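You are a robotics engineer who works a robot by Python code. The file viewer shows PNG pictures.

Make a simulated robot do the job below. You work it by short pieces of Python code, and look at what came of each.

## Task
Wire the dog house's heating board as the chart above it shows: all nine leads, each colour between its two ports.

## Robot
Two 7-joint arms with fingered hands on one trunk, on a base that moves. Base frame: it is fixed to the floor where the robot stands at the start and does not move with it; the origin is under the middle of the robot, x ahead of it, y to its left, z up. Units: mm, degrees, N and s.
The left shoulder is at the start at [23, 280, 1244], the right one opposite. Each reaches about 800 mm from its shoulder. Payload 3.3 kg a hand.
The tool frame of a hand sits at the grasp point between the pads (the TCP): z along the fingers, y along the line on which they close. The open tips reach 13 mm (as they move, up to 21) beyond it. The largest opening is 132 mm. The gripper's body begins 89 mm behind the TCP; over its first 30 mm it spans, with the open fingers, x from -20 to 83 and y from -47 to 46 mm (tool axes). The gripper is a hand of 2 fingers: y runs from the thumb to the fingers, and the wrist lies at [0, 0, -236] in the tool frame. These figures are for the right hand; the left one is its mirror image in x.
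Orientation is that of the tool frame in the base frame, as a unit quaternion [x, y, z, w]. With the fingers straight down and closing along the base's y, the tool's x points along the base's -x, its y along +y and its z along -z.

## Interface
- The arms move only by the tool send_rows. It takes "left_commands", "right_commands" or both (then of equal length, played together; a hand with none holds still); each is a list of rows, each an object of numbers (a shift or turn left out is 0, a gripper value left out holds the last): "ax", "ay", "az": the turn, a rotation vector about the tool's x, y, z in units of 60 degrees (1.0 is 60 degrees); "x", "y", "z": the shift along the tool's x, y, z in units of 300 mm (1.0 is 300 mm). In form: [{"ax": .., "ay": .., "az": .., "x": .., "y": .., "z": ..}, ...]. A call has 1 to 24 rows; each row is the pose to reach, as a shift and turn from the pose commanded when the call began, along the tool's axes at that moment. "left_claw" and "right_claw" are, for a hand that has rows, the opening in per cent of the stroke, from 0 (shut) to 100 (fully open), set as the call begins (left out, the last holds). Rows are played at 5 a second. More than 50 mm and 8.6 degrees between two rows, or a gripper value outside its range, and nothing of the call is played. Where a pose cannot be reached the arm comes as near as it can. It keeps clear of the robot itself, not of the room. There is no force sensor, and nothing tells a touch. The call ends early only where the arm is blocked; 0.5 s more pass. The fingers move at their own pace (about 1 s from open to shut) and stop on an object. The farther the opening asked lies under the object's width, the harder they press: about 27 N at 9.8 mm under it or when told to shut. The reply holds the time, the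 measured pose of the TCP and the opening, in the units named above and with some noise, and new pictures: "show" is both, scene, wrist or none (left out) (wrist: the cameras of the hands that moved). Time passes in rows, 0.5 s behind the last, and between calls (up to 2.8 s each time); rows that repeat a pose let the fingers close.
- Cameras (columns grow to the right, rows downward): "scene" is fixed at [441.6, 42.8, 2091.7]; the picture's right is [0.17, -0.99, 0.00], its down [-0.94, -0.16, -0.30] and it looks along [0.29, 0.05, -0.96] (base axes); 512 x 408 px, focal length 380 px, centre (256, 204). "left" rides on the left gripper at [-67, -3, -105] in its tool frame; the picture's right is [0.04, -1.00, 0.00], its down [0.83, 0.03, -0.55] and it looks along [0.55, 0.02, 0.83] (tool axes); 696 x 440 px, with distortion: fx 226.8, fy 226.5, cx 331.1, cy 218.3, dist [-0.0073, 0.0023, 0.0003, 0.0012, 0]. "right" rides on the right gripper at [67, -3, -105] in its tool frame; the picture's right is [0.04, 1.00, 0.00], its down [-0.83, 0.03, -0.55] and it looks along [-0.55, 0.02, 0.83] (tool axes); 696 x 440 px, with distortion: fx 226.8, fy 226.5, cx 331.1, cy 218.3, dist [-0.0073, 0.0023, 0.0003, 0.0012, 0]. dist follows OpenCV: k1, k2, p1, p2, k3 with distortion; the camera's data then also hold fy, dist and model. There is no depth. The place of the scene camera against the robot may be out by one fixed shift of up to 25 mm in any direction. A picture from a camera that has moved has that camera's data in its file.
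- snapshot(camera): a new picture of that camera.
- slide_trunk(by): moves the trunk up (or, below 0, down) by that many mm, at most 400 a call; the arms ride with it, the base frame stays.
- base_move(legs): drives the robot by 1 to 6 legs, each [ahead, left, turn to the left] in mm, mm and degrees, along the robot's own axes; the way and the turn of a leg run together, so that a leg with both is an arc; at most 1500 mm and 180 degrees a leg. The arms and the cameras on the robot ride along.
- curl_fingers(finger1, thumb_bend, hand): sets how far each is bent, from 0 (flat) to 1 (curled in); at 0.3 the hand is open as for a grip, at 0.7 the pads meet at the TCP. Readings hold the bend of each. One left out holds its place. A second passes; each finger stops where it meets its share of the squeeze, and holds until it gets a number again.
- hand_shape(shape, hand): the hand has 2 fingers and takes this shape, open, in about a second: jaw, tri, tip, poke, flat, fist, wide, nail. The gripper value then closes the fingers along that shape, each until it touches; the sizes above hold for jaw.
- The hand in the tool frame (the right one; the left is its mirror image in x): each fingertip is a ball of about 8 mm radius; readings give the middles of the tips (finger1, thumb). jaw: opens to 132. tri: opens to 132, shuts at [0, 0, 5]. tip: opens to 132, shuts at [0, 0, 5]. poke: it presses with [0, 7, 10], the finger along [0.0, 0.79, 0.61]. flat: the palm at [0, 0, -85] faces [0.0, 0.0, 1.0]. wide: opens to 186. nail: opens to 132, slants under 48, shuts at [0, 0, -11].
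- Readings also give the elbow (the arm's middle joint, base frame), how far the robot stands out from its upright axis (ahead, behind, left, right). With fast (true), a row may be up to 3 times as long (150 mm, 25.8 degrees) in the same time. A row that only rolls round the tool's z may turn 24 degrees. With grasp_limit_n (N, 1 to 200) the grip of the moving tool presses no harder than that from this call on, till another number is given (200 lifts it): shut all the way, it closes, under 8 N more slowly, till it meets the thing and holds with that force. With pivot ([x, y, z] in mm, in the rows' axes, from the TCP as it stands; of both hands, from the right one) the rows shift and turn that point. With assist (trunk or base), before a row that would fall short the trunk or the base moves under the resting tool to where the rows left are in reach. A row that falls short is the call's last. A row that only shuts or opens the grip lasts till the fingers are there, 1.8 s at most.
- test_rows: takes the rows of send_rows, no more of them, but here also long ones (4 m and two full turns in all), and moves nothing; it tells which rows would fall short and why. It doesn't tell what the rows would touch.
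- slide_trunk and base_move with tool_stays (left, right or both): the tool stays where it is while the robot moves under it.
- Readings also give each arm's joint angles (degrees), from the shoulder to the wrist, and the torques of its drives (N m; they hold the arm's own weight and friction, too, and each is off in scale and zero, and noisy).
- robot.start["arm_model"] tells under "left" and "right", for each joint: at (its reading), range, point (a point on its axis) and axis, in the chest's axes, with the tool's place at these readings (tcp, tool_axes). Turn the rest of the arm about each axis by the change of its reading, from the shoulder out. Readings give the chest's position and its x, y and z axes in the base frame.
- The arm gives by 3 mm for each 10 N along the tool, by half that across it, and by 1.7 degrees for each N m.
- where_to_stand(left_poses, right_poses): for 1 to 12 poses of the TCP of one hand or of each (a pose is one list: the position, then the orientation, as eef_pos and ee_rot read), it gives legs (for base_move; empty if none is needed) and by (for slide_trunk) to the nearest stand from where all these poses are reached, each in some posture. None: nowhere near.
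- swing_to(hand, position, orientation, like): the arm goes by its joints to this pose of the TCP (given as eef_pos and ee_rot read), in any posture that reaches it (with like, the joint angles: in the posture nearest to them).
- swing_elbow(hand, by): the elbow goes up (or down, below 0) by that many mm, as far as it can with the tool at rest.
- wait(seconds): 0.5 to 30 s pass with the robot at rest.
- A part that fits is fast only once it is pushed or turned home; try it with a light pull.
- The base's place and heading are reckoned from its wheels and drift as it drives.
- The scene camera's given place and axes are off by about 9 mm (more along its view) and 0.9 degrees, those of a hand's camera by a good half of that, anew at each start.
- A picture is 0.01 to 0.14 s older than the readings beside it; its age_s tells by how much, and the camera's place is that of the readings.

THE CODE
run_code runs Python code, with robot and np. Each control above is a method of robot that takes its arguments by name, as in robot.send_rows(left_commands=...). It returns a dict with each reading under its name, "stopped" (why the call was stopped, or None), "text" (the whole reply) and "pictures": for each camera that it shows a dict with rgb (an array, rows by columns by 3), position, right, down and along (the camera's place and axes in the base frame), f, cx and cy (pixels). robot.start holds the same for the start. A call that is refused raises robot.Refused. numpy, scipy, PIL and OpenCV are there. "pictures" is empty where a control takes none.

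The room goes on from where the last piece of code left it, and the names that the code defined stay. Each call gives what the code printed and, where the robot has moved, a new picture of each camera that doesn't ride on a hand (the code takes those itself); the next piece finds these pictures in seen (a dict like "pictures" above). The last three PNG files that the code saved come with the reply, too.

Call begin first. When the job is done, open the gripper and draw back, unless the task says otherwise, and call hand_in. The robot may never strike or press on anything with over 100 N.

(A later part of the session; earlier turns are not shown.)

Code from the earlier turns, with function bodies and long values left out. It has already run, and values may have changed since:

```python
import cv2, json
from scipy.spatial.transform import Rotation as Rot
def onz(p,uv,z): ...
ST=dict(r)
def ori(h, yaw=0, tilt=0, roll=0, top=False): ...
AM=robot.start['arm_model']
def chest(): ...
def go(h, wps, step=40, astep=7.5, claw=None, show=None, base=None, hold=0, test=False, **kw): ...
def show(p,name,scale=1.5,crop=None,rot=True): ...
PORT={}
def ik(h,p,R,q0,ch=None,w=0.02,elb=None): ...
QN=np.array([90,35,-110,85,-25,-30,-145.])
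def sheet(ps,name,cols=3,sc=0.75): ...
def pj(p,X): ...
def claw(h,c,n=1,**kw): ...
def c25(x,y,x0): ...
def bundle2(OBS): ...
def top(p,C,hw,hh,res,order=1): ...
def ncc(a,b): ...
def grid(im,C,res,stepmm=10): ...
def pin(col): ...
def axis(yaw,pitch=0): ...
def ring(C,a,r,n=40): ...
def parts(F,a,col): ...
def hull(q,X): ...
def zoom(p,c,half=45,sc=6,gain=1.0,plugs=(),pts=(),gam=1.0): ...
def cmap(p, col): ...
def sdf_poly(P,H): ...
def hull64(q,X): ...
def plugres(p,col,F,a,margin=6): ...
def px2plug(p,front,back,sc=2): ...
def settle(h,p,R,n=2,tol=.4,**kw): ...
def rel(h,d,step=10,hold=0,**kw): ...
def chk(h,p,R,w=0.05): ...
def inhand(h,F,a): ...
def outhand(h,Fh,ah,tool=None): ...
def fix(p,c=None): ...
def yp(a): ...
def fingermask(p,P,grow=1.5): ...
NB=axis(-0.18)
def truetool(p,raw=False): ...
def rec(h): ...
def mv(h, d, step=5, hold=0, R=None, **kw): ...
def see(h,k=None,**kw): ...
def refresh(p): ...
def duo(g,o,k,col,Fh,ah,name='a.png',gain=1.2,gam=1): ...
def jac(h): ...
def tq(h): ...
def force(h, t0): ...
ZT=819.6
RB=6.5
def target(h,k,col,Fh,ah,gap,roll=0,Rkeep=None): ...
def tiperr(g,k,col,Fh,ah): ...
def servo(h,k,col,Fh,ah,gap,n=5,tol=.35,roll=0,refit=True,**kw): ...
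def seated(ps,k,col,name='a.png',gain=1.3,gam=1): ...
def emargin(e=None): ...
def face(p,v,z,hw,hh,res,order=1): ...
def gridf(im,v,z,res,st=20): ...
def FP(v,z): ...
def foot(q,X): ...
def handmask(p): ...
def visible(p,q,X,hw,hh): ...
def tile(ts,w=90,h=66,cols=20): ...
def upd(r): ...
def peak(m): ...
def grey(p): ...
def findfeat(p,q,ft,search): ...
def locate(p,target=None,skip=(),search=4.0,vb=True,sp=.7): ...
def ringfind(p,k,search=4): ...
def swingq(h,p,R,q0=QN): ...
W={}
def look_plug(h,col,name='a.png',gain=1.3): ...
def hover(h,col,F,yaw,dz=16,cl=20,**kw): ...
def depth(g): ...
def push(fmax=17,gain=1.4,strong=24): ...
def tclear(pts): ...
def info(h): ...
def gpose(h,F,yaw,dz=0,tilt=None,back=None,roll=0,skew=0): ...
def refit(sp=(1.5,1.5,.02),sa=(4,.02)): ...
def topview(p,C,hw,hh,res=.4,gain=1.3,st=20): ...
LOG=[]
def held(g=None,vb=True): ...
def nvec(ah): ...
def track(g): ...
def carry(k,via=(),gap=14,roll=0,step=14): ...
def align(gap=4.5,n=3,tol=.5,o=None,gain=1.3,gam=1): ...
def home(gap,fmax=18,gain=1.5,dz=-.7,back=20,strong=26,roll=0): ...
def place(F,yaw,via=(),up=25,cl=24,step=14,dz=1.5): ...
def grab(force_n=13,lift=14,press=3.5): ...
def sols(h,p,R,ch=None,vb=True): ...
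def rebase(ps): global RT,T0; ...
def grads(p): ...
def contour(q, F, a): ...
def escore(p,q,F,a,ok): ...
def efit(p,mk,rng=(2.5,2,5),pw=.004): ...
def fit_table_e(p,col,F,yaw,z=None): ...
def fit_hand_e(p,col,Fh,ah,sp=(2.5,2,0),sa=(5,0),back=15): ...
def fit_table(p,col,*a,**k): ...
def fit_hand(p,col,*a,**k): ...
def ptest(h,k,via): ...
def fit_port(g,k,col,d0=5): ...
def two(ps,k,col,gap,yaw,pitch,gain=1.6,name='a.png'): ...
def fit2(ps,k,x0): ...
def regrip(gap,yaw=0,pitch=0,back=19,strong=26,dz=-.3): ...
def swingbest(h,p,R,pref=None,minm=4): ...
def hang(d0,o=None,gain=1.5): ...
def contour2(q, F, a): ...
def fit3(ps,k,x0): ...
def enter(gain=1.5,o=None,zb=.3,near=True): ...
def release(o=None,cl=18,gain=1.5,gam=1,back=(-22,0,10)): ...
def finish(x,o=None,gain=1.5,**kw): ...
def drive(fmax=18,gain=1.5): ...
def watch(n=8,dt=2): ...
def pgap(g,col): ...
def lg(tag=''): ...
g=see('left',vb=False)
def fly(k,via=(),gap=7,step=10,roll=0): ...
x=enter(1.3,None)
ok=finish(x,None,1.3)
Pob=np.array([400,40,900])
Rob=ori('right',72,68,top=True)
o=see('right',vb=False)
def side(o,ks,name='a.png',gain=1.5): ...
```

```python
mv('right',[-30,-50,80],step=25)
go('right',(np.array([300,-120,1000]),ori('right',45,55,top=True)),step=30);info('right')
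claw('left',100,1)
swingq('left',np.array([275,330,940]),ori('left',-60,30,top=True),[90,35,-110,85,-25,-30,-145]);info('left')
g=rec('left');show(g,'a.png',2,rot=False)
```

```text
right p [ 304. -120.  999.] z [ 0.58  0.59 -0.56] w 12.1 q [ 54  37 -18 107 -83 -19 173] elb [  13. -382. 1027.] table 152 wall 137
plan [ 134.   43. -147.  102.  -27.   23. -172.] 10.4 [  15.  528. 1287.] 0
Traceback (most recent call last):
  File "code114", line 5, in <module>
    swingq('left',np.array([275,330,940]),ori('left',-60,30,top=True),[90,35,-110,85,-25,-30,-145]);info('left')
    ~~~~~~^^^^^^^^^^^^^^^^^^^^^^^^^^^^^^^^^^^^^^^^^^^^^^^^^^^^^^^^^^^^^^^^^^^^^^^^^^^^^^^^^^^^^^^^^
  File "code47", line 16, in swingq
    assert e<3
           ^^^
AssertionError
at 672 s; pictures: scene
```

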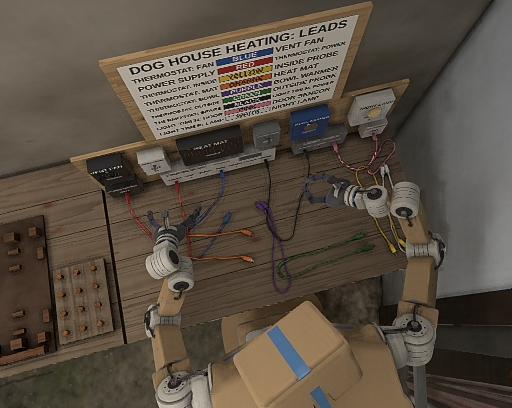

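```python
P_=np.array([285,320,930]);R_=ori('left',-20,35,top=True)
sols('left',P_,R_)
swingbest('left',P_,R_);info('left')
g=rec('left');show(g,'a.png',2,rot=False)
```

```text
[ 110.   52. -107.  117.  -58.  -16. -136.] elb [  26.  555. 1208.] margin 26 table 256 
   [  98.   53.  -90.  116.  -67.  -19. -139.] elb [  29.  558. 1176.] margin 17 table 256 
   [ -50.  137.   42.  118.  -37.  -12. -131.] elb [  23.  527. 1276.] margin 10 table 256 
choose [ 110.   52. -107.  117.  -58.  -16. -136.] margin 26
left p [286. 318. 929.] z [ 0.54 -0.2  -0.82] w 131.5 q [ 110   52 -105  118  -59  -17 -135] elb [  26.  558. 1208.] table 258 
left p [286. 318. 929.] z [ 0.54 -0.2  -0.82] w 131.5 q [ 110   52 -105  118  -59  -17 -135] elb [  26.  558. 1208.] table 258
at 677 s; pictures: scene, a.png
```

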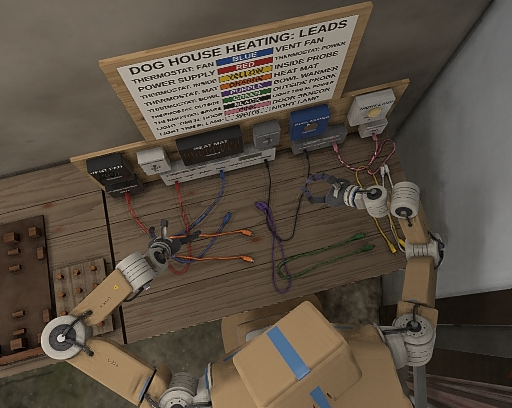

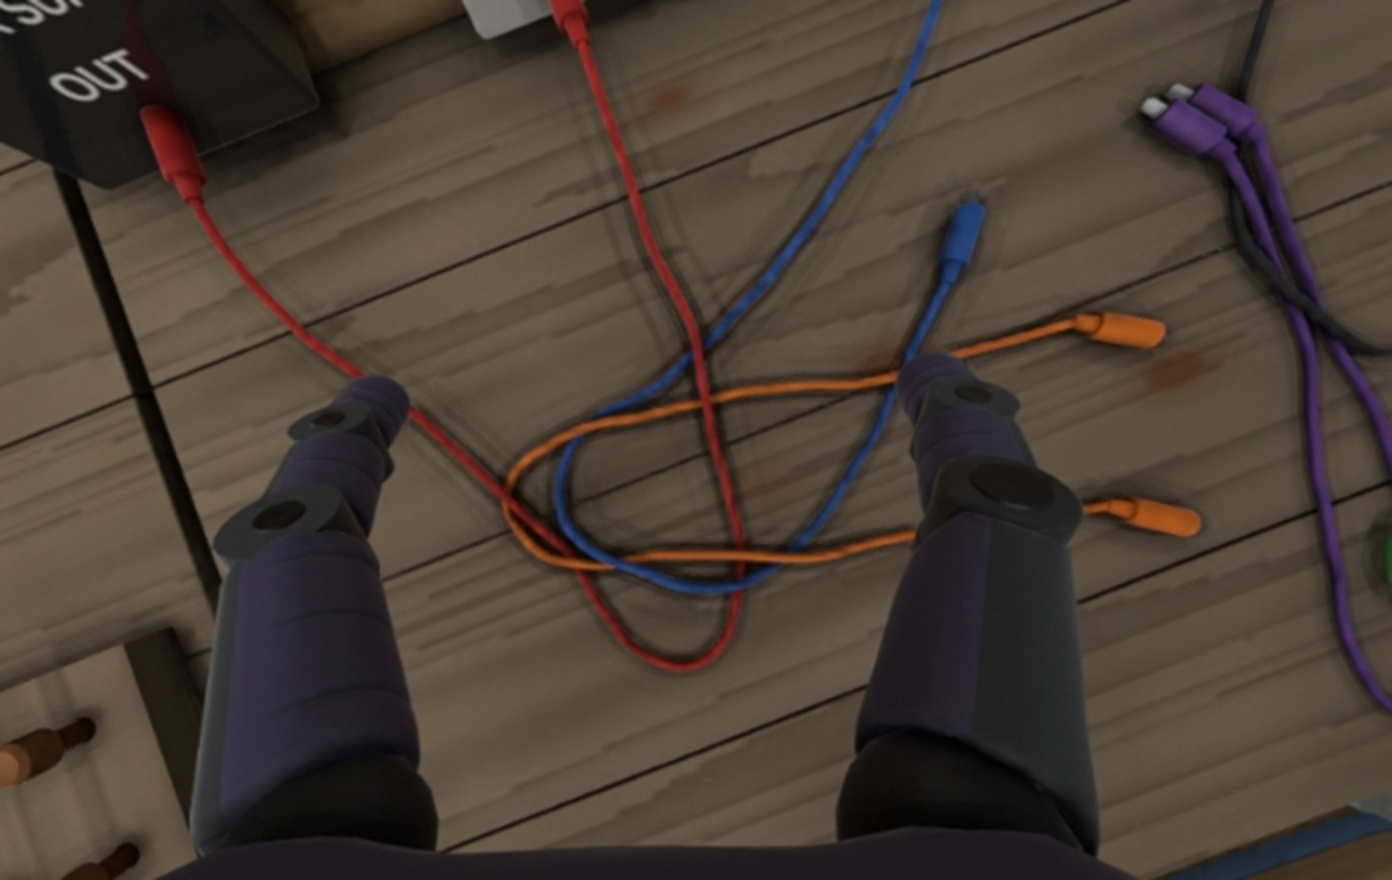

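```python
gL=g
O1=fit_table(g,'orange',*px2plug(g,(1160,333),(1098,327)));O2=fit_table(g,'orange',*px2plug(g,(1196,522),(1135,512)));B2=fit_table(g,'blue',*px2plug(g,(970,208),(955,258)));print(O1,O2,B2)
q=fix(g)
for nm,px in dict(redtpO1=(708,402),blueO2=(620,560),obight=(508,490),redU=(685,667),blueO1=(590,425),BO2=(790,555)).items():print(nm,onz(q,np.array(px)/2,ZT+3).round(0))
for F_,y_ in [(O1[0],O1[1]),((330,130,826),-60),((400,220,826),-15),(O2[0],O2[1])]:
    print(F_,y_);sols('left',*gpose('left',F_,y_,0))
print(AM['left']['range'])
```

```text
(array([237.08,  83.26, 826.1 ]), np.float64(-122.42256478953496), 0.09276316298426794) (array([148.1 , 104.38, 826.1 ]), np.float64(-125.24705742315847), 0.0901821070962777) (array([325.52, 139.54, 826.1 ]), np.float64(-40.233607968257935), 0.12863694417878505)
redtpO1 [286. 292. 823.]
blueO2 [230. 361. 823.]
obight [283. 400. 823.]
redU [170. 351. 823.]
blueO1 [297. 350. 823.]
BO2 [202. 283. 823.]
[237.08  83.26 826.1 ] -122.42256478953496
(330, 130, 826) -60
   [ 32.  21. -20.  81. -57. -12. 121.] elb [ -9. 441. 930.] margin 27 table 55 
   [ 42.  34. -47.  85. -38.  -2. 135.] elb [  7. 488. 970.] margin 37 table 66 
   [ 52.  40. -69.  87. -23.   3. 146.] elb [  24.  508. 1007.] margin 26 table 66 
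(400, 220, 826) -15
   [  87.   30. -133.   97.   15.  -50. -162.] elb [  91.  466. 1111.] margin 10 table 67 
   [ 20.  16. -28.  97.  -1. -44. 115.] elb [-60. 412. 891.] margin 39 table 22 
   [ 39.  34. -62.  97.   6. -45. 145.] elb [ -4. 484. 957.] margin 27 table 63 
[148.1  104.38 826.1 ] -125.24705742315847
   [  75.   10. -147.   34.   73.   74. -156.] elb [  97.  376. 1043.] margin 0 table 49 
   [  81.   17. -112.   54.  -44.   69.  111.] elb [ 108.  399. 1088.] margin 35 table 66 
   [  80.   13. -108.   46.  -61.   69.   96.] elb [ 109.  379. 1081.] margin 23 table 66 
[[-66.0, 170.0], [-23.0, 147.0], [-147.0, 147.0], [2.0, 144.0], [-84.0, 84.0], [-115.0, 115.0], [-172.0, 172.0]]
at 677 s; pictures: none, as the robot has not moved
```

```python
def npose(h,F,yaw,dz=0,back=15,tilt=0):
    R=ori(h,yaw,tilt,0,top=True);G=np.array([F[0],F[1],0.])-back*axis(yaw);G[2]=ZT+9.8+dz
    return G+11.2*R[:,2],R
SHAPE={'left':'jaw','right':'jaw'}
def shape(h,s,c=None):
    if SHAPE[h]!=s:upd(robot.hand_shape(shape=s,hand=h));SHAPE[h]=s
    if c is not None:claw(h,c,4,grasp_limit_n=13)
def nhover(h,col,F,yaw,dz=18,cl=19,**kw):
    W.update(h=h,col=col,F=np.array([F[0],F[1],ZT+RB]),yaw=yaw,kw=kw)
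    r=go(h,npose(h,W['F'],yaw,dz,**kw),claw=cl,step=18,astep=6,hold=2);info(h)
    return look_plug(h,col)
def ngrab(force_n=7,lift=8,press=3.5):
    h,col,kw=W['h'],W['col'],W['kw'];LOG.clear()
    go(h,npose(h,W['F'],W['yaw'],3.5,**kw),base=truetool(W['g']),step=7,hold=1)
    t0=tq(h);n=0
    for i in range(7):
        mv(h,[0,0,-1.3]);f=force(h,t0);n+=1
        if f[2]<-press:break
    g=see(h,vb=False);tp,tR=truetool(g);print('touch',n,f,'ball height %.1f'%((tp-11.2*tR[:,2])[2]-ZT),'n',g['n'])
    i0=zoom(g,np.array([325,215]),55,5,1.4)
    claw(h,0,2,grasp_limit_n=force_n);upd(robot.wait(seconds=1.0))
    g=see(h,vb=False);tp,tR=truetool(g);hb=(tp-11.2*tR[:,2])[2]-ZT
    F,yaw,e=fit_table(g,col,W['F'],W['yaw']);W.update(Fh=tR.T@(F-tp),ah=tR.T@axis(yaw),g1=g,F=F,yaw=yaw)
    print('held',W['Fh'],W['ah'],'w',ST[h+'_width'],'ball',round(hb,2),'res %.2f'%e,force(h,t0))
    i1=zoom(g,np.array([325,215]),55,5,1.4,[(F,axis(yaw),col)])
    mv(h,[0,0,lift+1],step=8,hold=1);g=see(h,vb=False);W['g']=g
    F1,a1,x=held()
    if abs(x[0])<3.5 and abs(x[1])<2.5 and abs(x[3])<10:W.update(Fh=F1,ah=a1)
    sheet([i0,i1,zoom(g,np.array([325,215]),55,5,1.4,[(*outhand(None,W['Fh'],W['ah'],truetool(g)),col)])],'a.png',3,1)
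for F_,y_ in [(O1[0],O1[1]),((300,110,826),-70),((360,220,826),-15)]:
    print(F_,y_);sols('left',*npose('left',F_,y_,0))
```

```text
[237.08  83.26 826.1 ] -122.42256478953496
   [  44.  -23.  -13.   66.  -18. -114.   11.] elb [ 23. 223. 975.] margin 0 table 100 
   [  98.  -16. -117.   47.  -72.   23.  124.] elb [  98.  238. 1166.] margin 7 table 187 
(300, 110, 826) -70
   [ 101.  -19. -147.   42.  -46.   47. -172.] elb [  95.  230. 1173.] margin 0 table 187 
   [ 68. -17.  -2.  26. -61. -95.  98.] elb [  91.  255. 1067.] margin 6 table 180 
   [  56.  -20.   -5.   49.  -27. -106.   67.] elb [  61.  241. 1013.] margin 3 table 138 
   [  95.  -23. -142.   26.  -62.   48.  172.] elb [  87.  213. 1144.] margin 0 table 187 
(360, 220, 826) -15
   [ 66.  -8.   1.  33. -36. -98. 119.] elb [  97.  301. 1050.] margin 15 table 175 
   [  61.  -10.   -3.   42.  -10. -102.   97.] elb [  85.  290. 1028.] margin 13 table 153 
   [ 74.  -6.  -4.  16. -48. -88. 131.] elb [ 111.  309. 1091.] margin 14 table 187 
at 677 s; pictures: none, as the robot has not moved
```

```python
def best(h,P,R,ch,seeds=([98,0,-110,60,-60,23,110],[100,10,-120,70,-60,20,0],[100,10,-120,70,-60,20,-120],[90,35,-110,85,-25,-30,-145],[45,35,-50,90,-35,-10,135],[56,-10,-5,49,-27,-100,67])):
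    o=[]
    for q0 in seeds:
        q,e,pts,m=ik(h,P,R,np.array(q0,float),ch,w=.03)
        if e<1.5:o.append((round(m),q.round(0).astype(int).tolist()))
    return max(o) if o else None
c0,C0=chest()
for dv,dz in [(0,0),(-70,0),(-70,60),(-70,-60)]:
    ch=(c0+[0,dv,dz],C0);print('dv',dv,'dz',dz)
    for F_,y_ in [(O1[0],O1[1]),((300,110,826),-70),((360,220,826),-15),(O2[0],O2[1])]:print('   ',np.round(F_[:2]),round(y_),best('left',*npose('left',F_,y_,0),ch))
```

```text
dv 0 dz 0
    [237.  83.] -122 (7, [99, -16, -121, 49, -68, 26, 127])
    [300 110] -70 (7, [76, -16, -11, 13, -64, -84, 103])
    [360 220] -15 (16, [70, -7, 0, 24, -45, -93, 127])
    [148. 104.] -125 (17, [102, -2, -112, 90, -67, 10, 148])
dv -70 dz 0
    [237.  83.] -122 (17, [101, 0, -117, 68, -67, 18, 128])
    [300 110] -70 (9, [95, -5, -115, 40, -75, 22, 158])
    [360 220] -15 (19, [72, 2, 2, 21, -59, -92, 133])
    [148. 104.] -125 (18, [104, 11, -115, 102, -66, 7, 146])
dv -70 dz 60
    [237.  83.] -122 (17, [91, -1, -116, 60, -67, 12, 123])
    [300 110] -70 (14, [87, -9, -120, 28, -70, 22, 154])
    [360 220] -15 (23, [64, 1, -3, 25, -41, -86, 117])
    [148. 104.] -125 (19, [94, 10, -115, 95, -65, -1, 141])
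dv -70 dz -60
    [237.  83.] -122 (16, [110, 0, -119, 72, -68, 26, 131])
    [300 110] -70 (8, [105, -4, -119, 46, -76, 30, 162])
    [360 220] -15 (11, [82, 2, 6, 13, -68, -96, 141])
    [148. 104.] -125 (18, [114, 11, -113, 105, -66, 16, 149])
at 677 s; pictures: none, as the robot has not moved
```

```python
def npose(h,F,yaw,dz=0,back=15,tilt=0,top=False):
    R=ori(h,yaw,tilt,0,top=top);G=np.array([F[0],F[1],0.])-back*axis(yaw);G[2]=ZT+9.8+dz
    return G+11.2*R[:,2],R
r=upd(robot.base_move(legs=[[1,-70,0]]));print(chest()[0]);info('right')
for F_,y_ in [(O1[0],O1[1]),((300,110,826),-70),((360,220,826),-15)]:print('   ',np.round(F_[:2]),round(y_),best('left',*npose('left',F_,y_,0),chest()))
swingq('left',*npose('left',O1[0],O1[1],80),[101,0,-117,68,-67,18,-52])
shape('left','nail',19)
nhover('left','orange',O1[0],O1[1])
```

```text
[-197.92   -1.02 1151.4 ]
right p [ 301. -190.  998.] z [ 0.58  0.59 -0.57] w 12.1 q [ 55  36 -18 107 -84 -19 173] elb [  12. -447. 1030.] table 150 wall 72
    [237.  83.] -122 (22, [104, -1, -123, 69, -62, 22, -49])
    [300 110] -70 (18, [100, -5, -127, 48, -65, 31, -12])
    [360 220] -15 (19, [72, 2, 2, 21, -58, -92, -48])
plan [ 115.   -0. -121.   73.  -66.   30.  -48.] 0.0 [ 100.  244. 1249.] 18
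left p [245.  96. 897.] z [ 0.  0. -1.] w 131.5 q [ 114    0 -119   73  -68   28  -48] elb [ 101.  250. 1250.] table 270 
left p [244.  97. 835.] z [-0.  0. -1.] w 23.9 q [ 106    0 -121   72  -64   23  -48] elb [ 109.  245. 1209.] table 207 
plug [235.48  81.51 826.1 ] -123.0 res 0.13 n 0
at 686 s; pictures: scene, a.png
```

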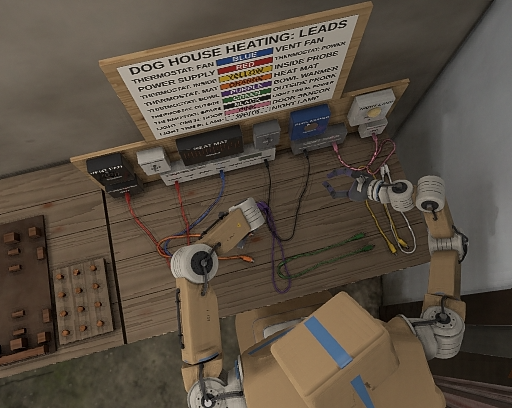

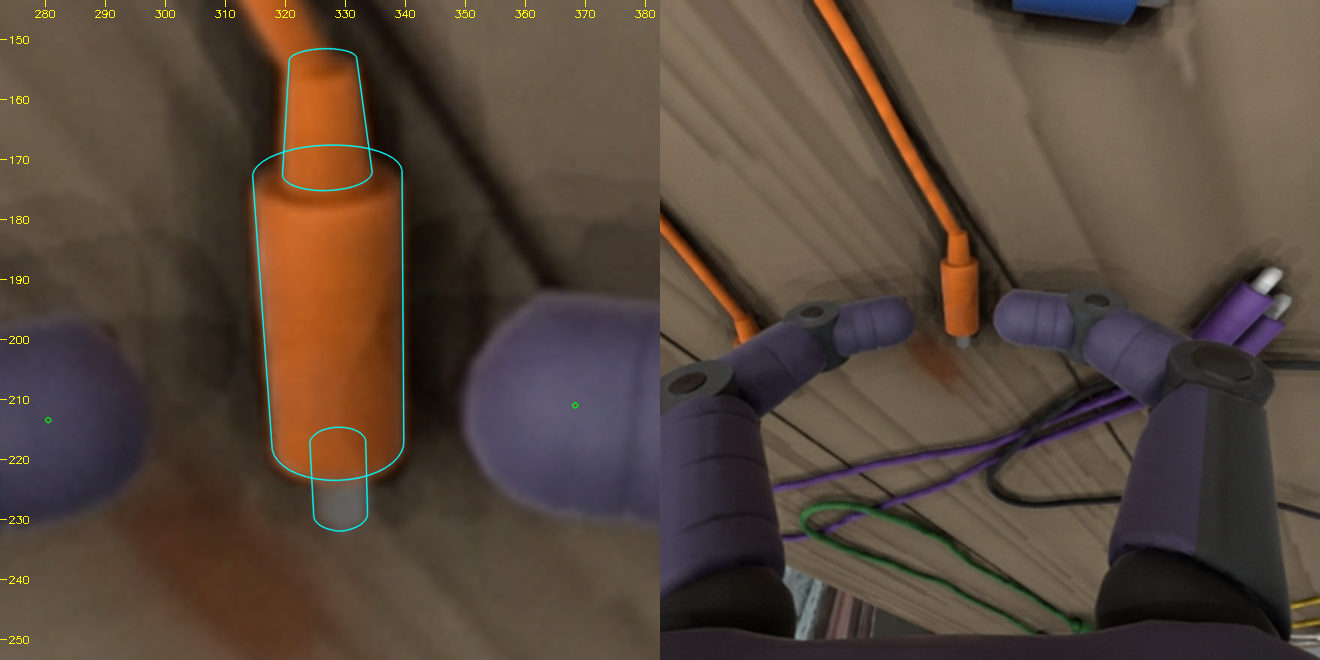

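```python
from scipy.ndimage import map_coordinates
def cordoff(g,Fh=None,ah=None,smax=66):
    col=W['col'];F,a=outhand(None,W['Fh'] if Fh is None else Fh,W['ah'] if ah is None else ah,truetool(g));q=fix(g);m=cmap(g,col)
    n=np.cross([0,0,1],a);n/=np.linalg.norm(n);c=0;sl=0;out=[]
    for s in np.arange(42,smax+1,3.):
        ts=c+sl*3+np.linspace(-5,5,21);X=F-s*a+ts[:,None]*n-np.array([0,0,(s-40)*.15]);P=np.array([pj(q,x) for x in X])
        w=map_coordinates(m,[P[:,1],P[:,0]],order=1)
        if w.sum()<2:break
        c1=(w*ts).sum()/w.sum();out.append((s,c1));c=c1
        if len(out)>2:sl=np.polyfit(*np.array(out[-4:]).T,1)[0]
    if len(out)<3:return np.nan
    o=np.array(out);return np.degrees(np.arctan(np.polyfit(o[:,0],o[:,1],1)[0]))
ngrab(7,12);print('cord angle',cordoff(W['g']))
```

```text
touch 6 [ 0.63  0.   -5.18] ball height 9.2 n 0
held [16.13 -0.39 -9.23] [ 1.  0. -0.] w 9.7 ball 8.53 res 0.13 [-0.58  0.39 -2.25]
  held t=692 w=9.0 [-0.35  0.11  0.09] [[-0.9, 11.9, -11.7], [0.4, -13.5, -11.4]]
cord angle -25.981341784677213
at 692 s; pictures: scene, a.png
```

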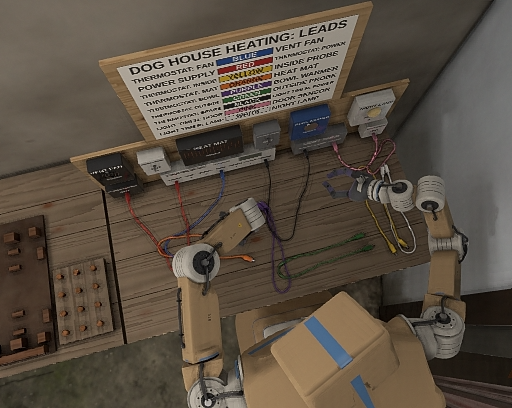

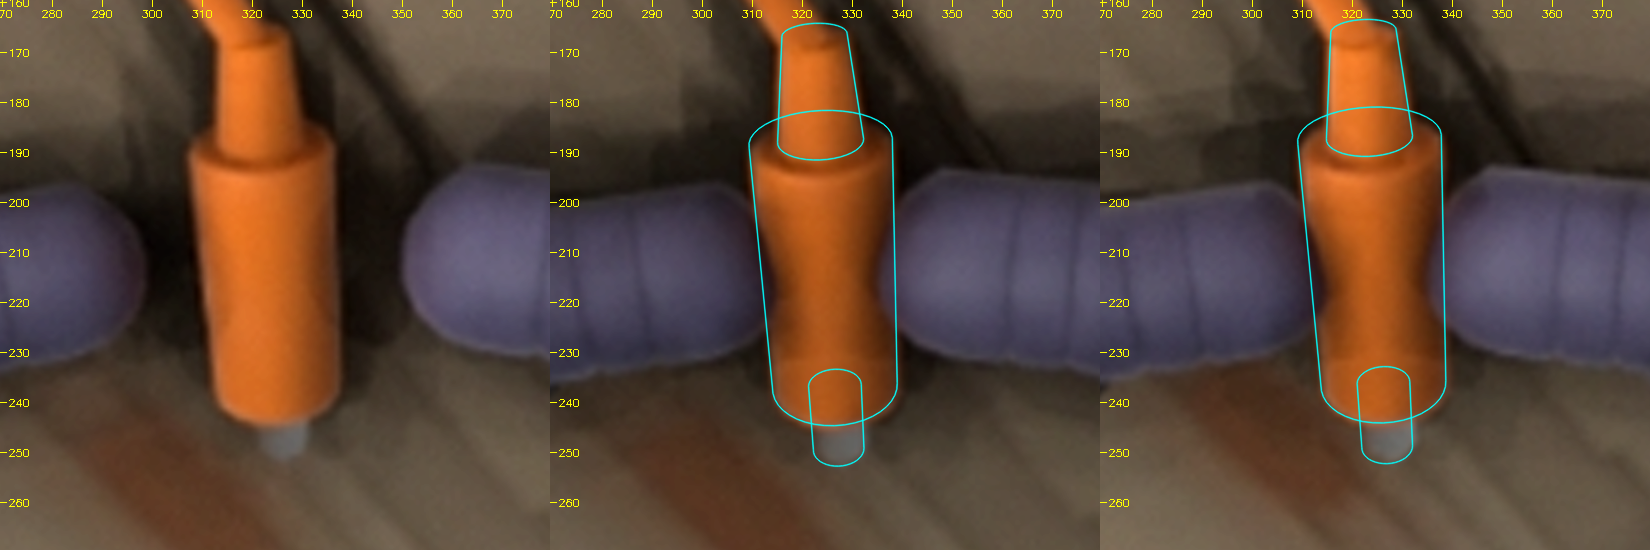

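```python
def plugnow(g=None):
    F,a=outhand(None,W['Fh'],W['ah'],truetool(g or W['g']));return F,yp(a)[0]
def moveplug(F,dyaw,step=12,hold=0,**kw):
    h=W['h'];tp,tR=truetool(W['g']);R=Rot.from_euler('z',dyaw,degrees=True).as_matrix()@tR
    r=go(h,(np.array(F,float)-R@W['Fh'],R),base=(tp,tR),step=step,astep=6,hold=hold,**kw)
    if r.get('stopped'):info(h);W['g']=rec(h);raise RuntimeError('short')
def steer(path,k=.6,seg=22,bias=0,ff=0,lim=12,yawrange=None):
    h=W['h'];F,y=plugnow();pts=[F]
    for (u,v,dz) in path:
        B=np.array([u,v,ZT+RB+dz]);A=pts[-1];n=max(int(np.ceil(np.linalg.norm(B-A)/seg)),1);pts+=[A+(B-A)*(i+1)/n for i in range(n)]
    ca=cordoff(W['g'])
    for P in pts[1:]:
        d=np.clip(ff-k*(0 if np.isnan(ca) else ca-bias),-lim,lim)
        if yawrange is not None:y=plugnow()[1];d=np.clip(d,(yawrange[0]-y+180)%360-180,(yawrange[1]-y+180)%360-180)
        moveplug(P,d);g=rec(h);F1,a1,x=held(g,False);W['g']=g
        if ST[h+'_width']<3 or abs(x[0])>3.5 or abs(x[1])>3 or abs(x[3])>10:
            print('GRIP CHANGED',x,ST[h+'_width']);sheet(LOG[-8:],'a.png',4,1.25);raise RuntimeError('grip')
        W.update(Fh=F1,ah=a1);ca=cordoff(g);F,y=plugnow();print(F.round(0),'yaw %.0f cord %.0f w %.1f'%(y,ca,ST[h+'_width']),x[[0,1,3]].round(1))
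    info(h)
steer([(250,88,20),(295,105,24),(335,145,24),(358,190,22),(365,225,15)])
sheet(LOG[-12:],'a.png',6,.8);show(W['g'],'b.png',1.5,rot=False)
```

```text
[250.  89. 846.] yaw -110 cord -13 w 9.0 [ 0.3 -0.1 -0.7]
[265.  93. 847.] yaw -103 cord -11 w 9.0 [-0.3  0.   0.1]
[280.  99. 847.] yaw -96 cord -11 w 8.9 [ 0.1 -0.  -0.2]
[295. 105. 852.] yaw -90 cord -14 w 8.9 [0.3 0.4 1.1]
[308. 118. 850.] yaw -81 cord -10 w 8.9 [-0.2 -0.1 -0.7]
[321. 132. 851.] yaw -76 cord -16 w 8.9 [-0.  -0.   0.1]
[335. 144. 850.] yaw -66 cord -17 w 8.9 [-0.1  0.  -0.2]
[343. 161. 848.] yaw -55 cord -20 w 8.8 [-0.  -0.1 -0.1]
[350. 175. 849.] yaw -43 cord -19 w 8.4 [-0.  -0.2 -0.4]
[357. 189. 849.] yaw -32 cord -18 w 8.3 [-0.1  0.   0.4]
SHORT: left hand out of reach, approached as far as the arm can: row 1 (row 1: joint 3 at its end (1 is at the shoulder); short by 9.0 mm and 5.0 degrees)
left p [343. 198. 840.] z [ 0. -0. -1.] w 8.3 q [  98   -6 -146   28  -60   51   15] elb [ 115.  225. 1160.] table 212 
Traceback (most recent call last):
  File "code121", line 21, in <module>
    steer([(250,88,20),(295,105,24),(335,145,24),(358,190,22),(365,225,15)])
    ~~~~~^^^^^^^^^^^^^^^^^^^^^^^^^^^^^^^^^^^^^^^^^^^^^^^^^^^^^^^^^^^^^^^^^^^
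  File "code121", line 16, in steer
    moveplug(P,d);g=rec(h);F1,a1,x=held(g,False);W['g']=g
    ~~~~~~~~^^^^^
  File "code121", line 7, in moveplug
    if r.get('stopped'):info(h);W['g']=rec(h);raise RuntimeError('short')
                                              ^^^^^^^^^^^^^^^^^^^^^^^^^^^
RuntimeError: short
at 704 s; pictures: scene
```

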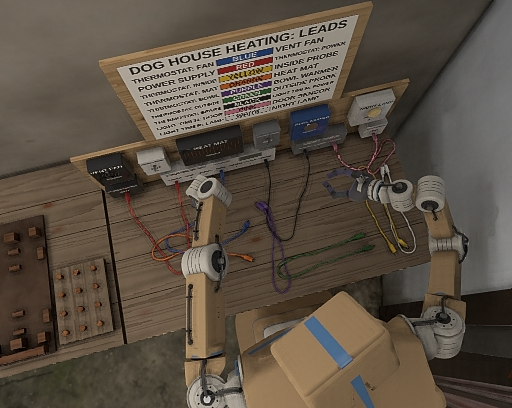

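```python
r=upd(robot.swing_elbow(hand='left',by=-30));info('left');W['g']=rec('left');held();print(plugnow())
steer([(350,215,16),(350,238,12)],k=.8)
show(W['g'],'b.png',1.5,rot=False)
```

```text
SHORT: left hand out of reach, approached as far as the arm can: row 1
left p [344. 199. 840.] z [ 0. -0. -1.] w 8.3 q [  98   -7 -146   26  -62   52   13] elb [ 113.  223. 1156.] table 213 
  held t=704 w=8.3 [ 0.02 -0.    0.03] [[-0.9, 11.9, -11.7], [0.4, -13.5, -11.4]]
(array([357.04, 189.73, 849.92]), np.float64(-32.09237473284464))
[354. 201. 844.] yaw -20 cord -11 w 8.3 [-0.1 -0.1 -0.3]
[350. 215. 841.] yaw -11 cord -10 w 8.3 [ 0.  -0.  -0.1]
[350. 226. 840.] yaw -3 cord -9 w 8.3 [-0.1 -0.   0. ]
[351. 240. 839.] yaw 4 cord -5 w 8.3 [ 0.1  0.  -0.1]
left p [334. 238. 830.] z [ 0. -0. -1.] w 8.3 q [  96    2 -128   28  -73   35   35] elb [ 115.  257. 1154.] table 201
at 709 s; pictures: scene, b.png
```

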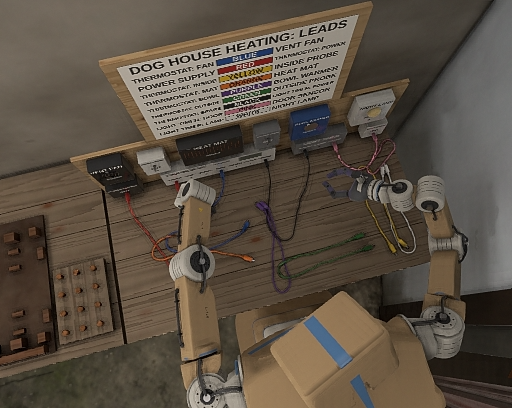

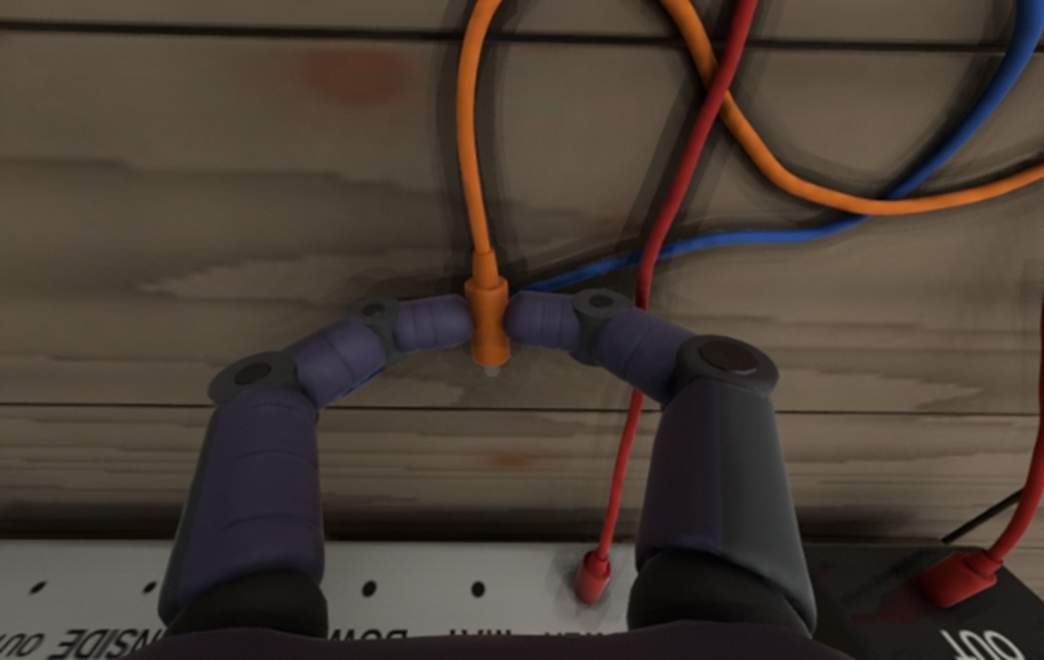

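```python
q=fix(W['g']);print([onz(q,np.array(px)/1.5,ZT+2).round(0) for px in [(540,288),(600,268),(370,380)]])
def putdown(F,yaw,pitch=0,dz=2,cl=22,up=25,via=()):
    h=W['h'];tp,tR=truetool(W['g']);F0,y0=plugnow();a0=tR@W['ah'];p0=np.degrees(np.arcsin(a0[2]));wps=[]
    for (u,v,z,yw,pt) in list(via)+[(F[0],F[1],dz,yaw,pitch)]:
        R=Rot.from_euler('z',yw,degrees=True).as_matrix()@Rot.from_euler('y',-(pt-p0),degrees=True).as_matrix()@Rot.from_euler('z',-y0,degrees=True).as_matrix()@tR
        wps.append((np.array([u,v,ZT+RB+z+15*np.sin(np.radians(pt))])-R@W['Fh'],R))
    r=go(h,wps,base=(tp,tR),step=10,astep=5,hold=1);info(h);W['g']=rec(h);held()
    if r.get('stopped'):raise RuntimeError('short')
    claw(h,cl,2,grasp_limit_n=13);mv(h,[0,0,up],step=12,hold=1);W.update(F=np.array([F[0],F[1],ZT+RB]),yaw=yaw)
putdown((396,237),2,pitch=16,dz=7,via=[(365,238,16,4,16),(396,237,14,2,16)])
look_plug('left','orange','b.png')
```

```text
[array([334., 257., 822.]), array([326., 278., 822.]), array([380., 187., 822.])]
left p [383. 238. 822.] z [ 0.27  0.   -0.96] w 8.4 q [  96   15 -112   51  -63    5   42] elb [ 114.  323. 1161.] table 186 
  held t=711 w=8.4 [-1.01 -0.13 -0.13] [[0.0, 10.9, -11.2], [0.4, -13.5, -11.4]]
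plug [398.55 232.87 826.1 ] 5.7 res 0.13 n 13
at 714 s; pictures: scene, b.png
```

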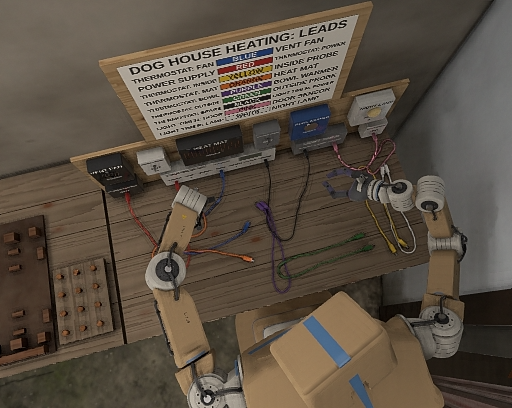

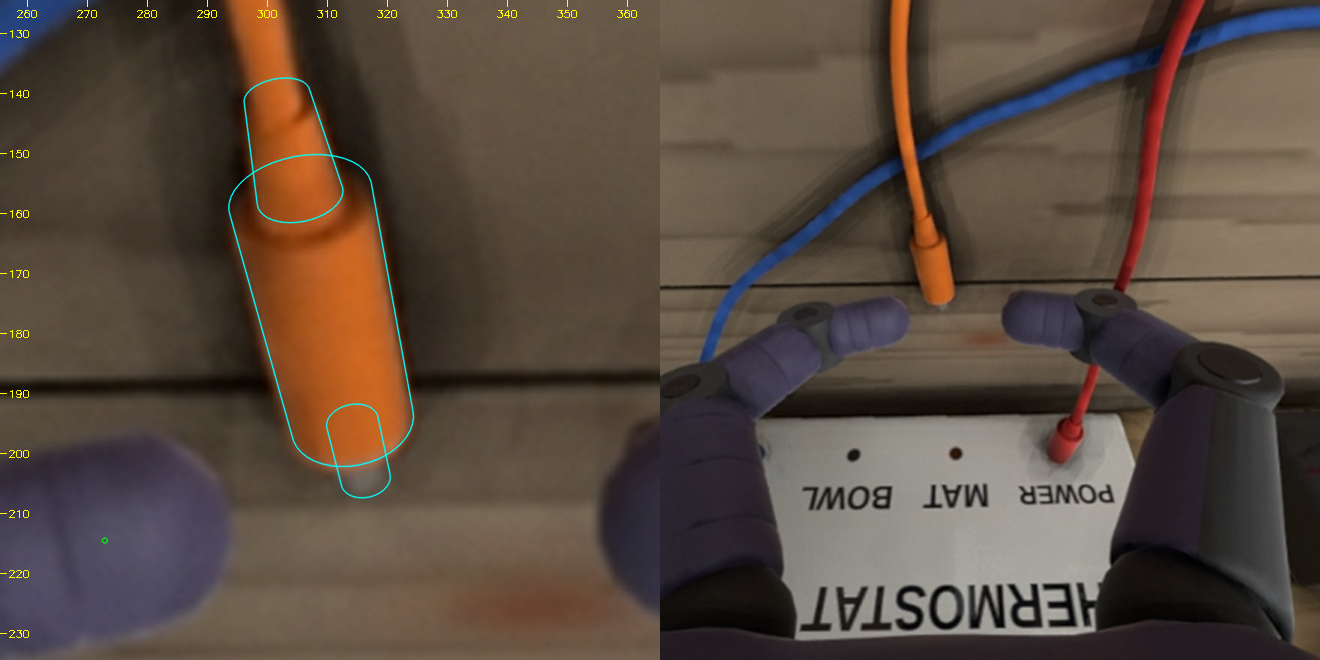

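```python
F,yaw=W['F'].copy(),W['yaw']
mv('left',[-50,0,90],step=25)
shape('left','jaw',19)
print('pick');sols('left',*gpose('left',F,yaw,0));print('up');sols('left',*gpose('left',F,0,158))
P,R=target('left','mat','red',np.array([-5,0,21]),np.array([-.44,0,.9]),0);print('mat');sols('left',P+NB*12,R)
swingq('left',*gpose('left',F-[20,0,0],yaw,100),QN)
go('left',gpose('left',F,yaw,45,back=18),step=20)
hover('left','orange',F,yaw,cl=19,back=18)
```

```text
pick
   [  87.   31. -126.   99.  -11.  -68. -137.] elb [  89.  399. 1111.] margin 21 table 67 
   [  93.   25. -134.   99.  -20.  -66. -120.] elb [ 101.  375. 1135.] margin 13 table 67 
   [ 24.  20. -44.  97.  36. -53. 109.] elb [-49. 355. 897.] margin 43 table 24 
   [ 17.   7. -27.  98.  33. -48.  91.] elb [-75. 298. 875.] margin 30 table 15 
   [  98.   17. -142.   98.  -29.  -64. -102.] elb [ 112.  340. 1158.] margin 5 table 67 
   [ 41.  34. -72.  98.  33. -61. 139.] elb [ -1. 412. 956.] margin 33 table 45 
up
   [ 101.   41. -102.  114.  -55.  -56. -120.] elb [  66.  442. 1181.] margin 29 table 224 
   [ 112.   37. -117.  114.  -49.  -53. -113.] elb [  67.  427. 1220.] margin 30 table 224 
   [ 33.  17. -16. 116. -18. -79. 131.] elb [ -7. 350. 921.] margin 28 table 46 
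   [  80.   43.  -72.  113.  -63.  -62. -134.] elb [  59.  449. 1109.] margin 21 table 224 
   [ 31.  15. -20. 116.   7. -79. 108.] elb [-11. 337. 914.] margin 28 table 39 
   [ -62.  147.   53.  115.  -45.  -51. -108.] elb [  67.  412. 1246.] margin 0 table 225 
mat
   [  99.   19. -102.   83.  -46.  -48. -129.] elb [ 111.  339. 1178.] margin 38 table 225 
   [ 54.  12. -42.  87.   3. -71. 131.] elb [ 66. 311. 985.] margin 35 table 110 
   [  87.   22.  -83.   83.  -45.  -56. -147.] elb [ 108.  352. 1128.] margin 25 table 225 
   [ 49.   5. -36.  86.  21. -69. 107.] elb [ 55. 278. 967.] margin 28 table 92 
   [ 112.   11. -125.   83.  -41.  -39. -110.] elb [ 105.  304. 1232.] margin 22 table 225 
plan [  81.   38.  -87.  113.  -65.  -72. -117.] 0.2 [  73.  427. 1103.] 19
left p [354. 231. 931.] z [ 0.9   0.09 -0.44] w 24.8 q [  81   37  -85  113  -72  -73 -112] elb [  74.  423. 1099.] table 169 
left p [377. 230. 847.] z [ 0.9   0.09 -0.44] w 24.8 q [  90   31 -122  102  -22  -69 -129] elb [  90.  401. 1122.] table 86 
plug [398.59 232.82 826.1 ] 5.6 res 0.12 n 13
at 725 s; pictures: scene, a.png
```

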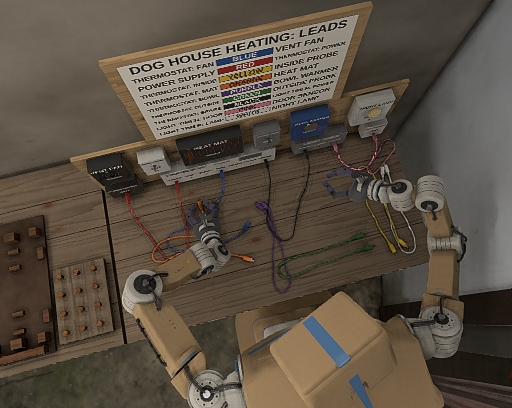

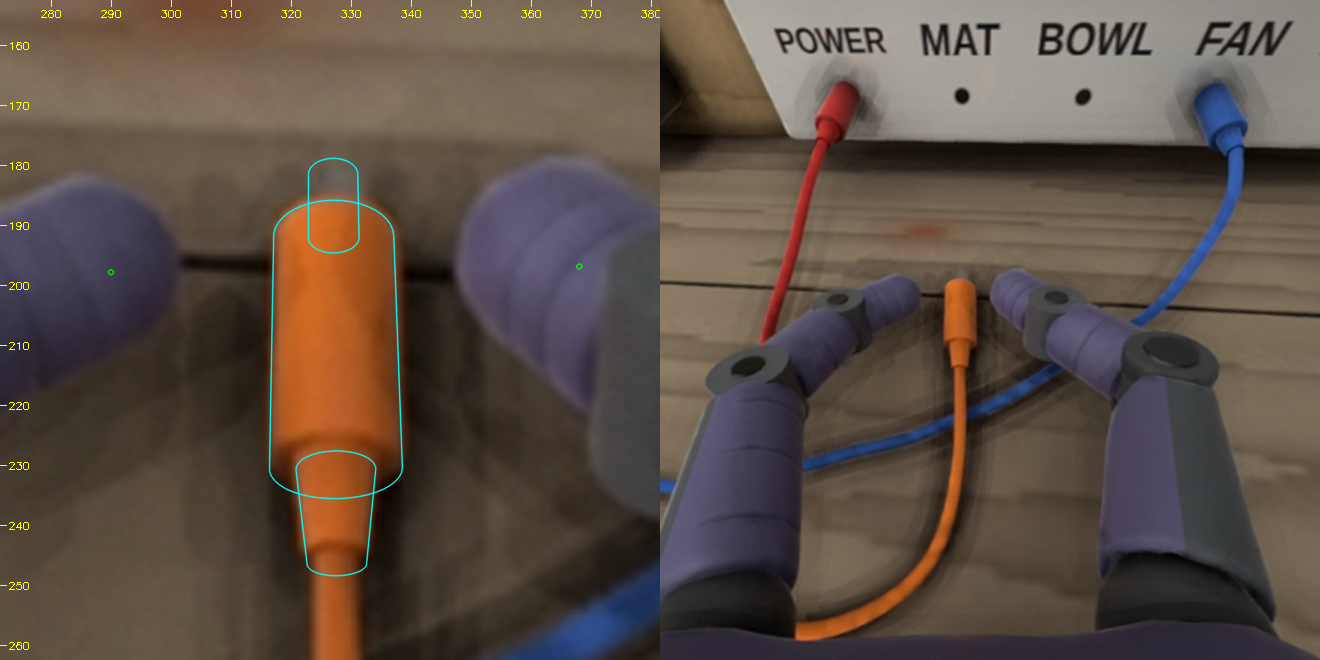

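```python
grab(force_n=10,lift=8);g0=pgap(W['g'],'orange');print(g0);up=0
for i in range(6):
    mv('left',[-4,0,25],step=10,hold=1);up+=25;g=rec('left');F1,a1,x=held(g,False);gp=pgap(g,'orange');print(up,'gap %.2f'%gp,x[[0,1,3]].round(2),ST['left_width'],round(cordoff(g)))
    if gp<g0-1.3:break
else:
    for i in range(2):
        mv('left',[4*(1-2*i),0,0],hold=5);g=rec('left');F1,a1,x=held(g,False);gp=pgap(g,'orange');print('dwell gap %.2f'%gp,x[[0,1,3]].round(2))
        if gp<g0-1.3:break
o=rec('right');ptop=rec('left')
mv('left',[4*up/25,0,-up],step=20,hold=1);W['g']=see('left',vb=False);held();print(pgap(W['g'],'orange'))
sheet(LOG[-10:],'a.png',5,1);show(o,'b.png',2,rot=False)
```

```text
plug [398.83 232.83 826.1 ] 5.6 res 0.12 n 3
touch 3 [-0.08 -1.43 -5.72] ball height 9.2 n 3 roll -0.1
held [-6.48 -0.8  24.23] [-0.44 -0.01  0.9 ] w 6.0 ball 9.35 res 0.12 [-2.08  2.65 -4.55]
  held t=731 w=5.5 [-0.1   0.83 -0.65] [[-0.4, 12.7, 4.5], [0.7, -13.1, 4.8]]
16.055866241455078
25 gap 16.23 [0.82 0.26 0.74] 4.8 0
50 gap 16.17 [0.78 0.28 0.93] 4.8 1
75 gap 15.97 [1.16 0.19 0.64] 4.8 2
100 gap 16.09 [1.68 0.22 0.67] 4.8 3
125 gap 16.09 [ 0.98 -0.18 -0.04] 5.8 3
150 gap 15.60 [ 0.99 -0.18 -0.85] 6.0 4
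dwell gap 15.60 [ 1.13 -0.2  -0.92]
dwell gap 15.51 [ 1.05 -0.19 -0.92]
  held t=744 w=5.3 [ 0.08 -0.43  0.69] [[0.5, 10.6, 6.1], [-0.1, -12.7, 5.0]]
15.502887725830078
at 744 s; pictures: scene, a.png, b.png
```

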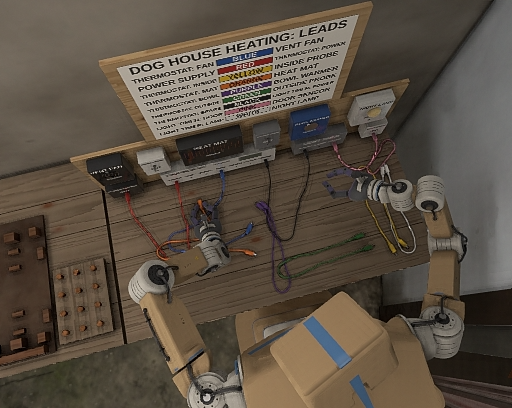

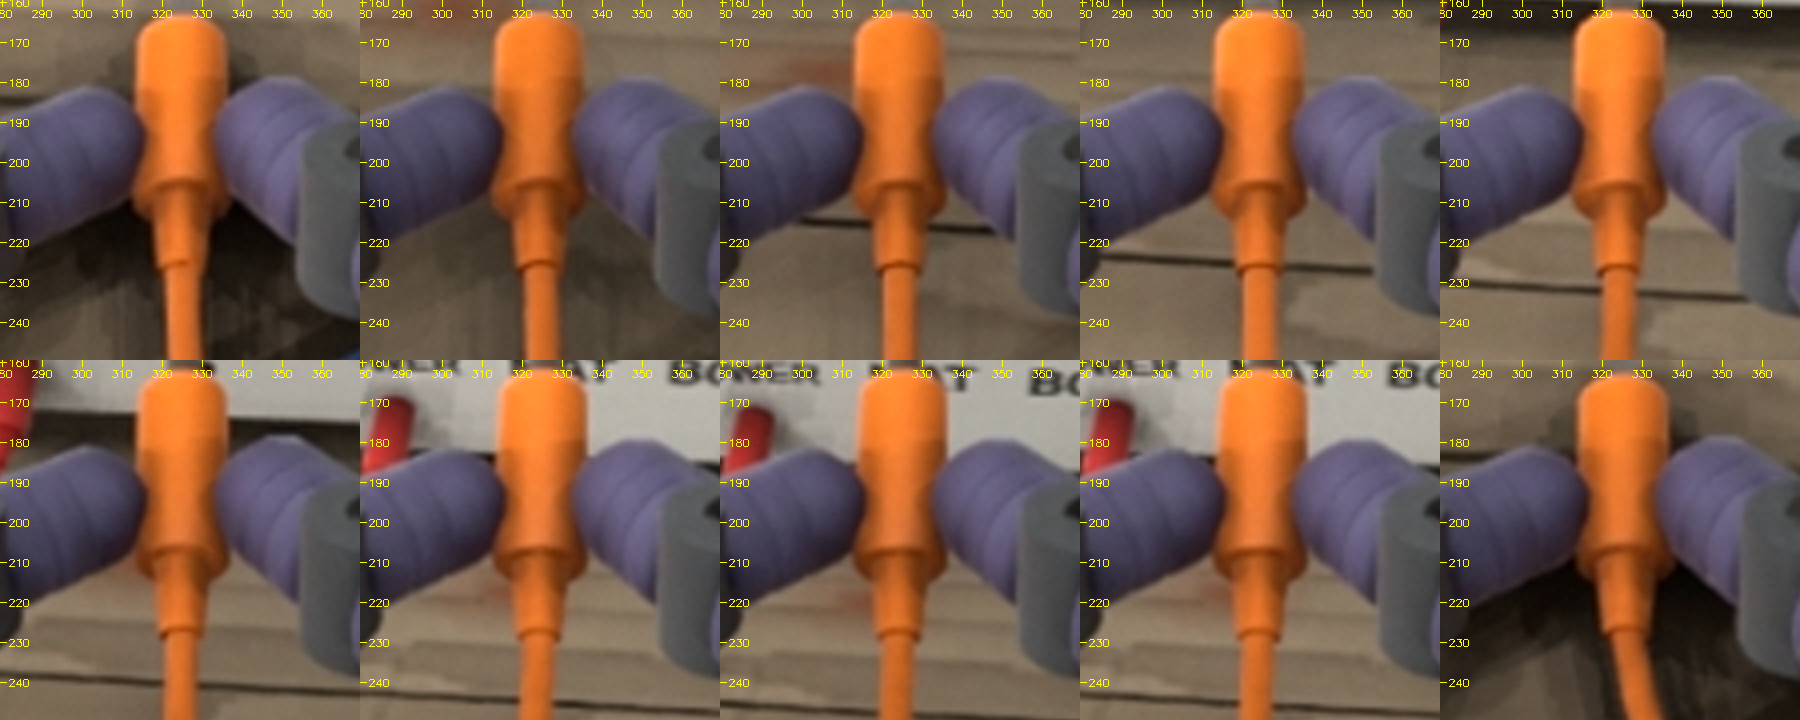

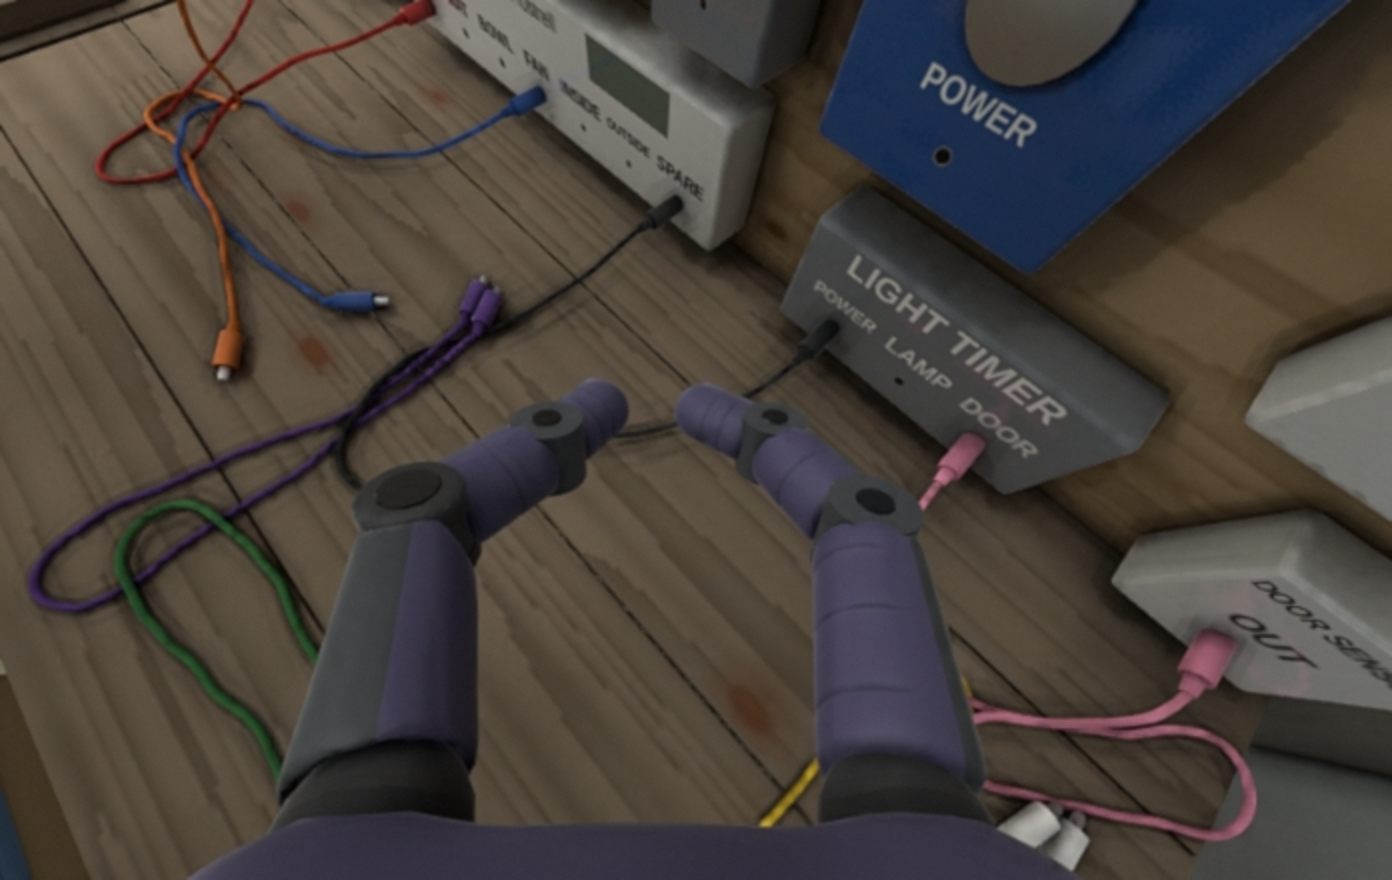

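```python
for nm,g in [('ref',W['g1']),('top',ptop),('now',W['g'])]:
    F1,a1,x=fit_hand(g,'orange',W['Fh'],W['ah'],(3,2,.02),(6,10),back=21);print(nm,x.round(2))
go('right',[(np.array([350,-20,950]),ori('right',65,62,top=True)),(np.array([375,130,890]),ori('right',80,68,top=True))],step=30,hold=2);info('right')
o=see('right',vb=False);g=see('left',vb=False);print(o['n'],g['n'])
ims=[]
for sa in [(6,.02),(6,10)]:
    F1,a1,x=fit_hand(g,'orange',W['Fh'],W['ah'],(3,2,.02),sa,back=21);Fw,aw=outhand(None,F1,a1,truetool(g));print(Fw,yp(aw))
    ims.append(zoom(o,pj(fix(o),Fw-14*aw),35,9,1.3,[(Fw,aw,'orange')]))
sheet(ims,'a.png',2,1)
```

```text
ref [ 1.1  -0.83 -0.    0.64 -4.88]
top [ 1.89 -0.13 -0.   -0.51 -5.05]
now [ 0.52 -0.47 -0.    0.65 -2.32]
SHORT: right hand out of reach, approached as far as the arm can: row 13 (row 13: joint 7 at its end (1 is at the shoulder); short by 28.0 mm and 3.0 degrees)
right p [374. 109. 898.] z [ 0.19  0.9  -0.39] w 12.1 q [  79  -13 -109   15   -4   48  172] elb [  79. -195. 1071.] table 126 wall 350
22 3
[400.83 231.89 831.  ] [ 5.4  -0.37]
[401.32 231.95 830.01] [ 5.37 -3.07]
at 748 s; pictures: scene, a.png
```

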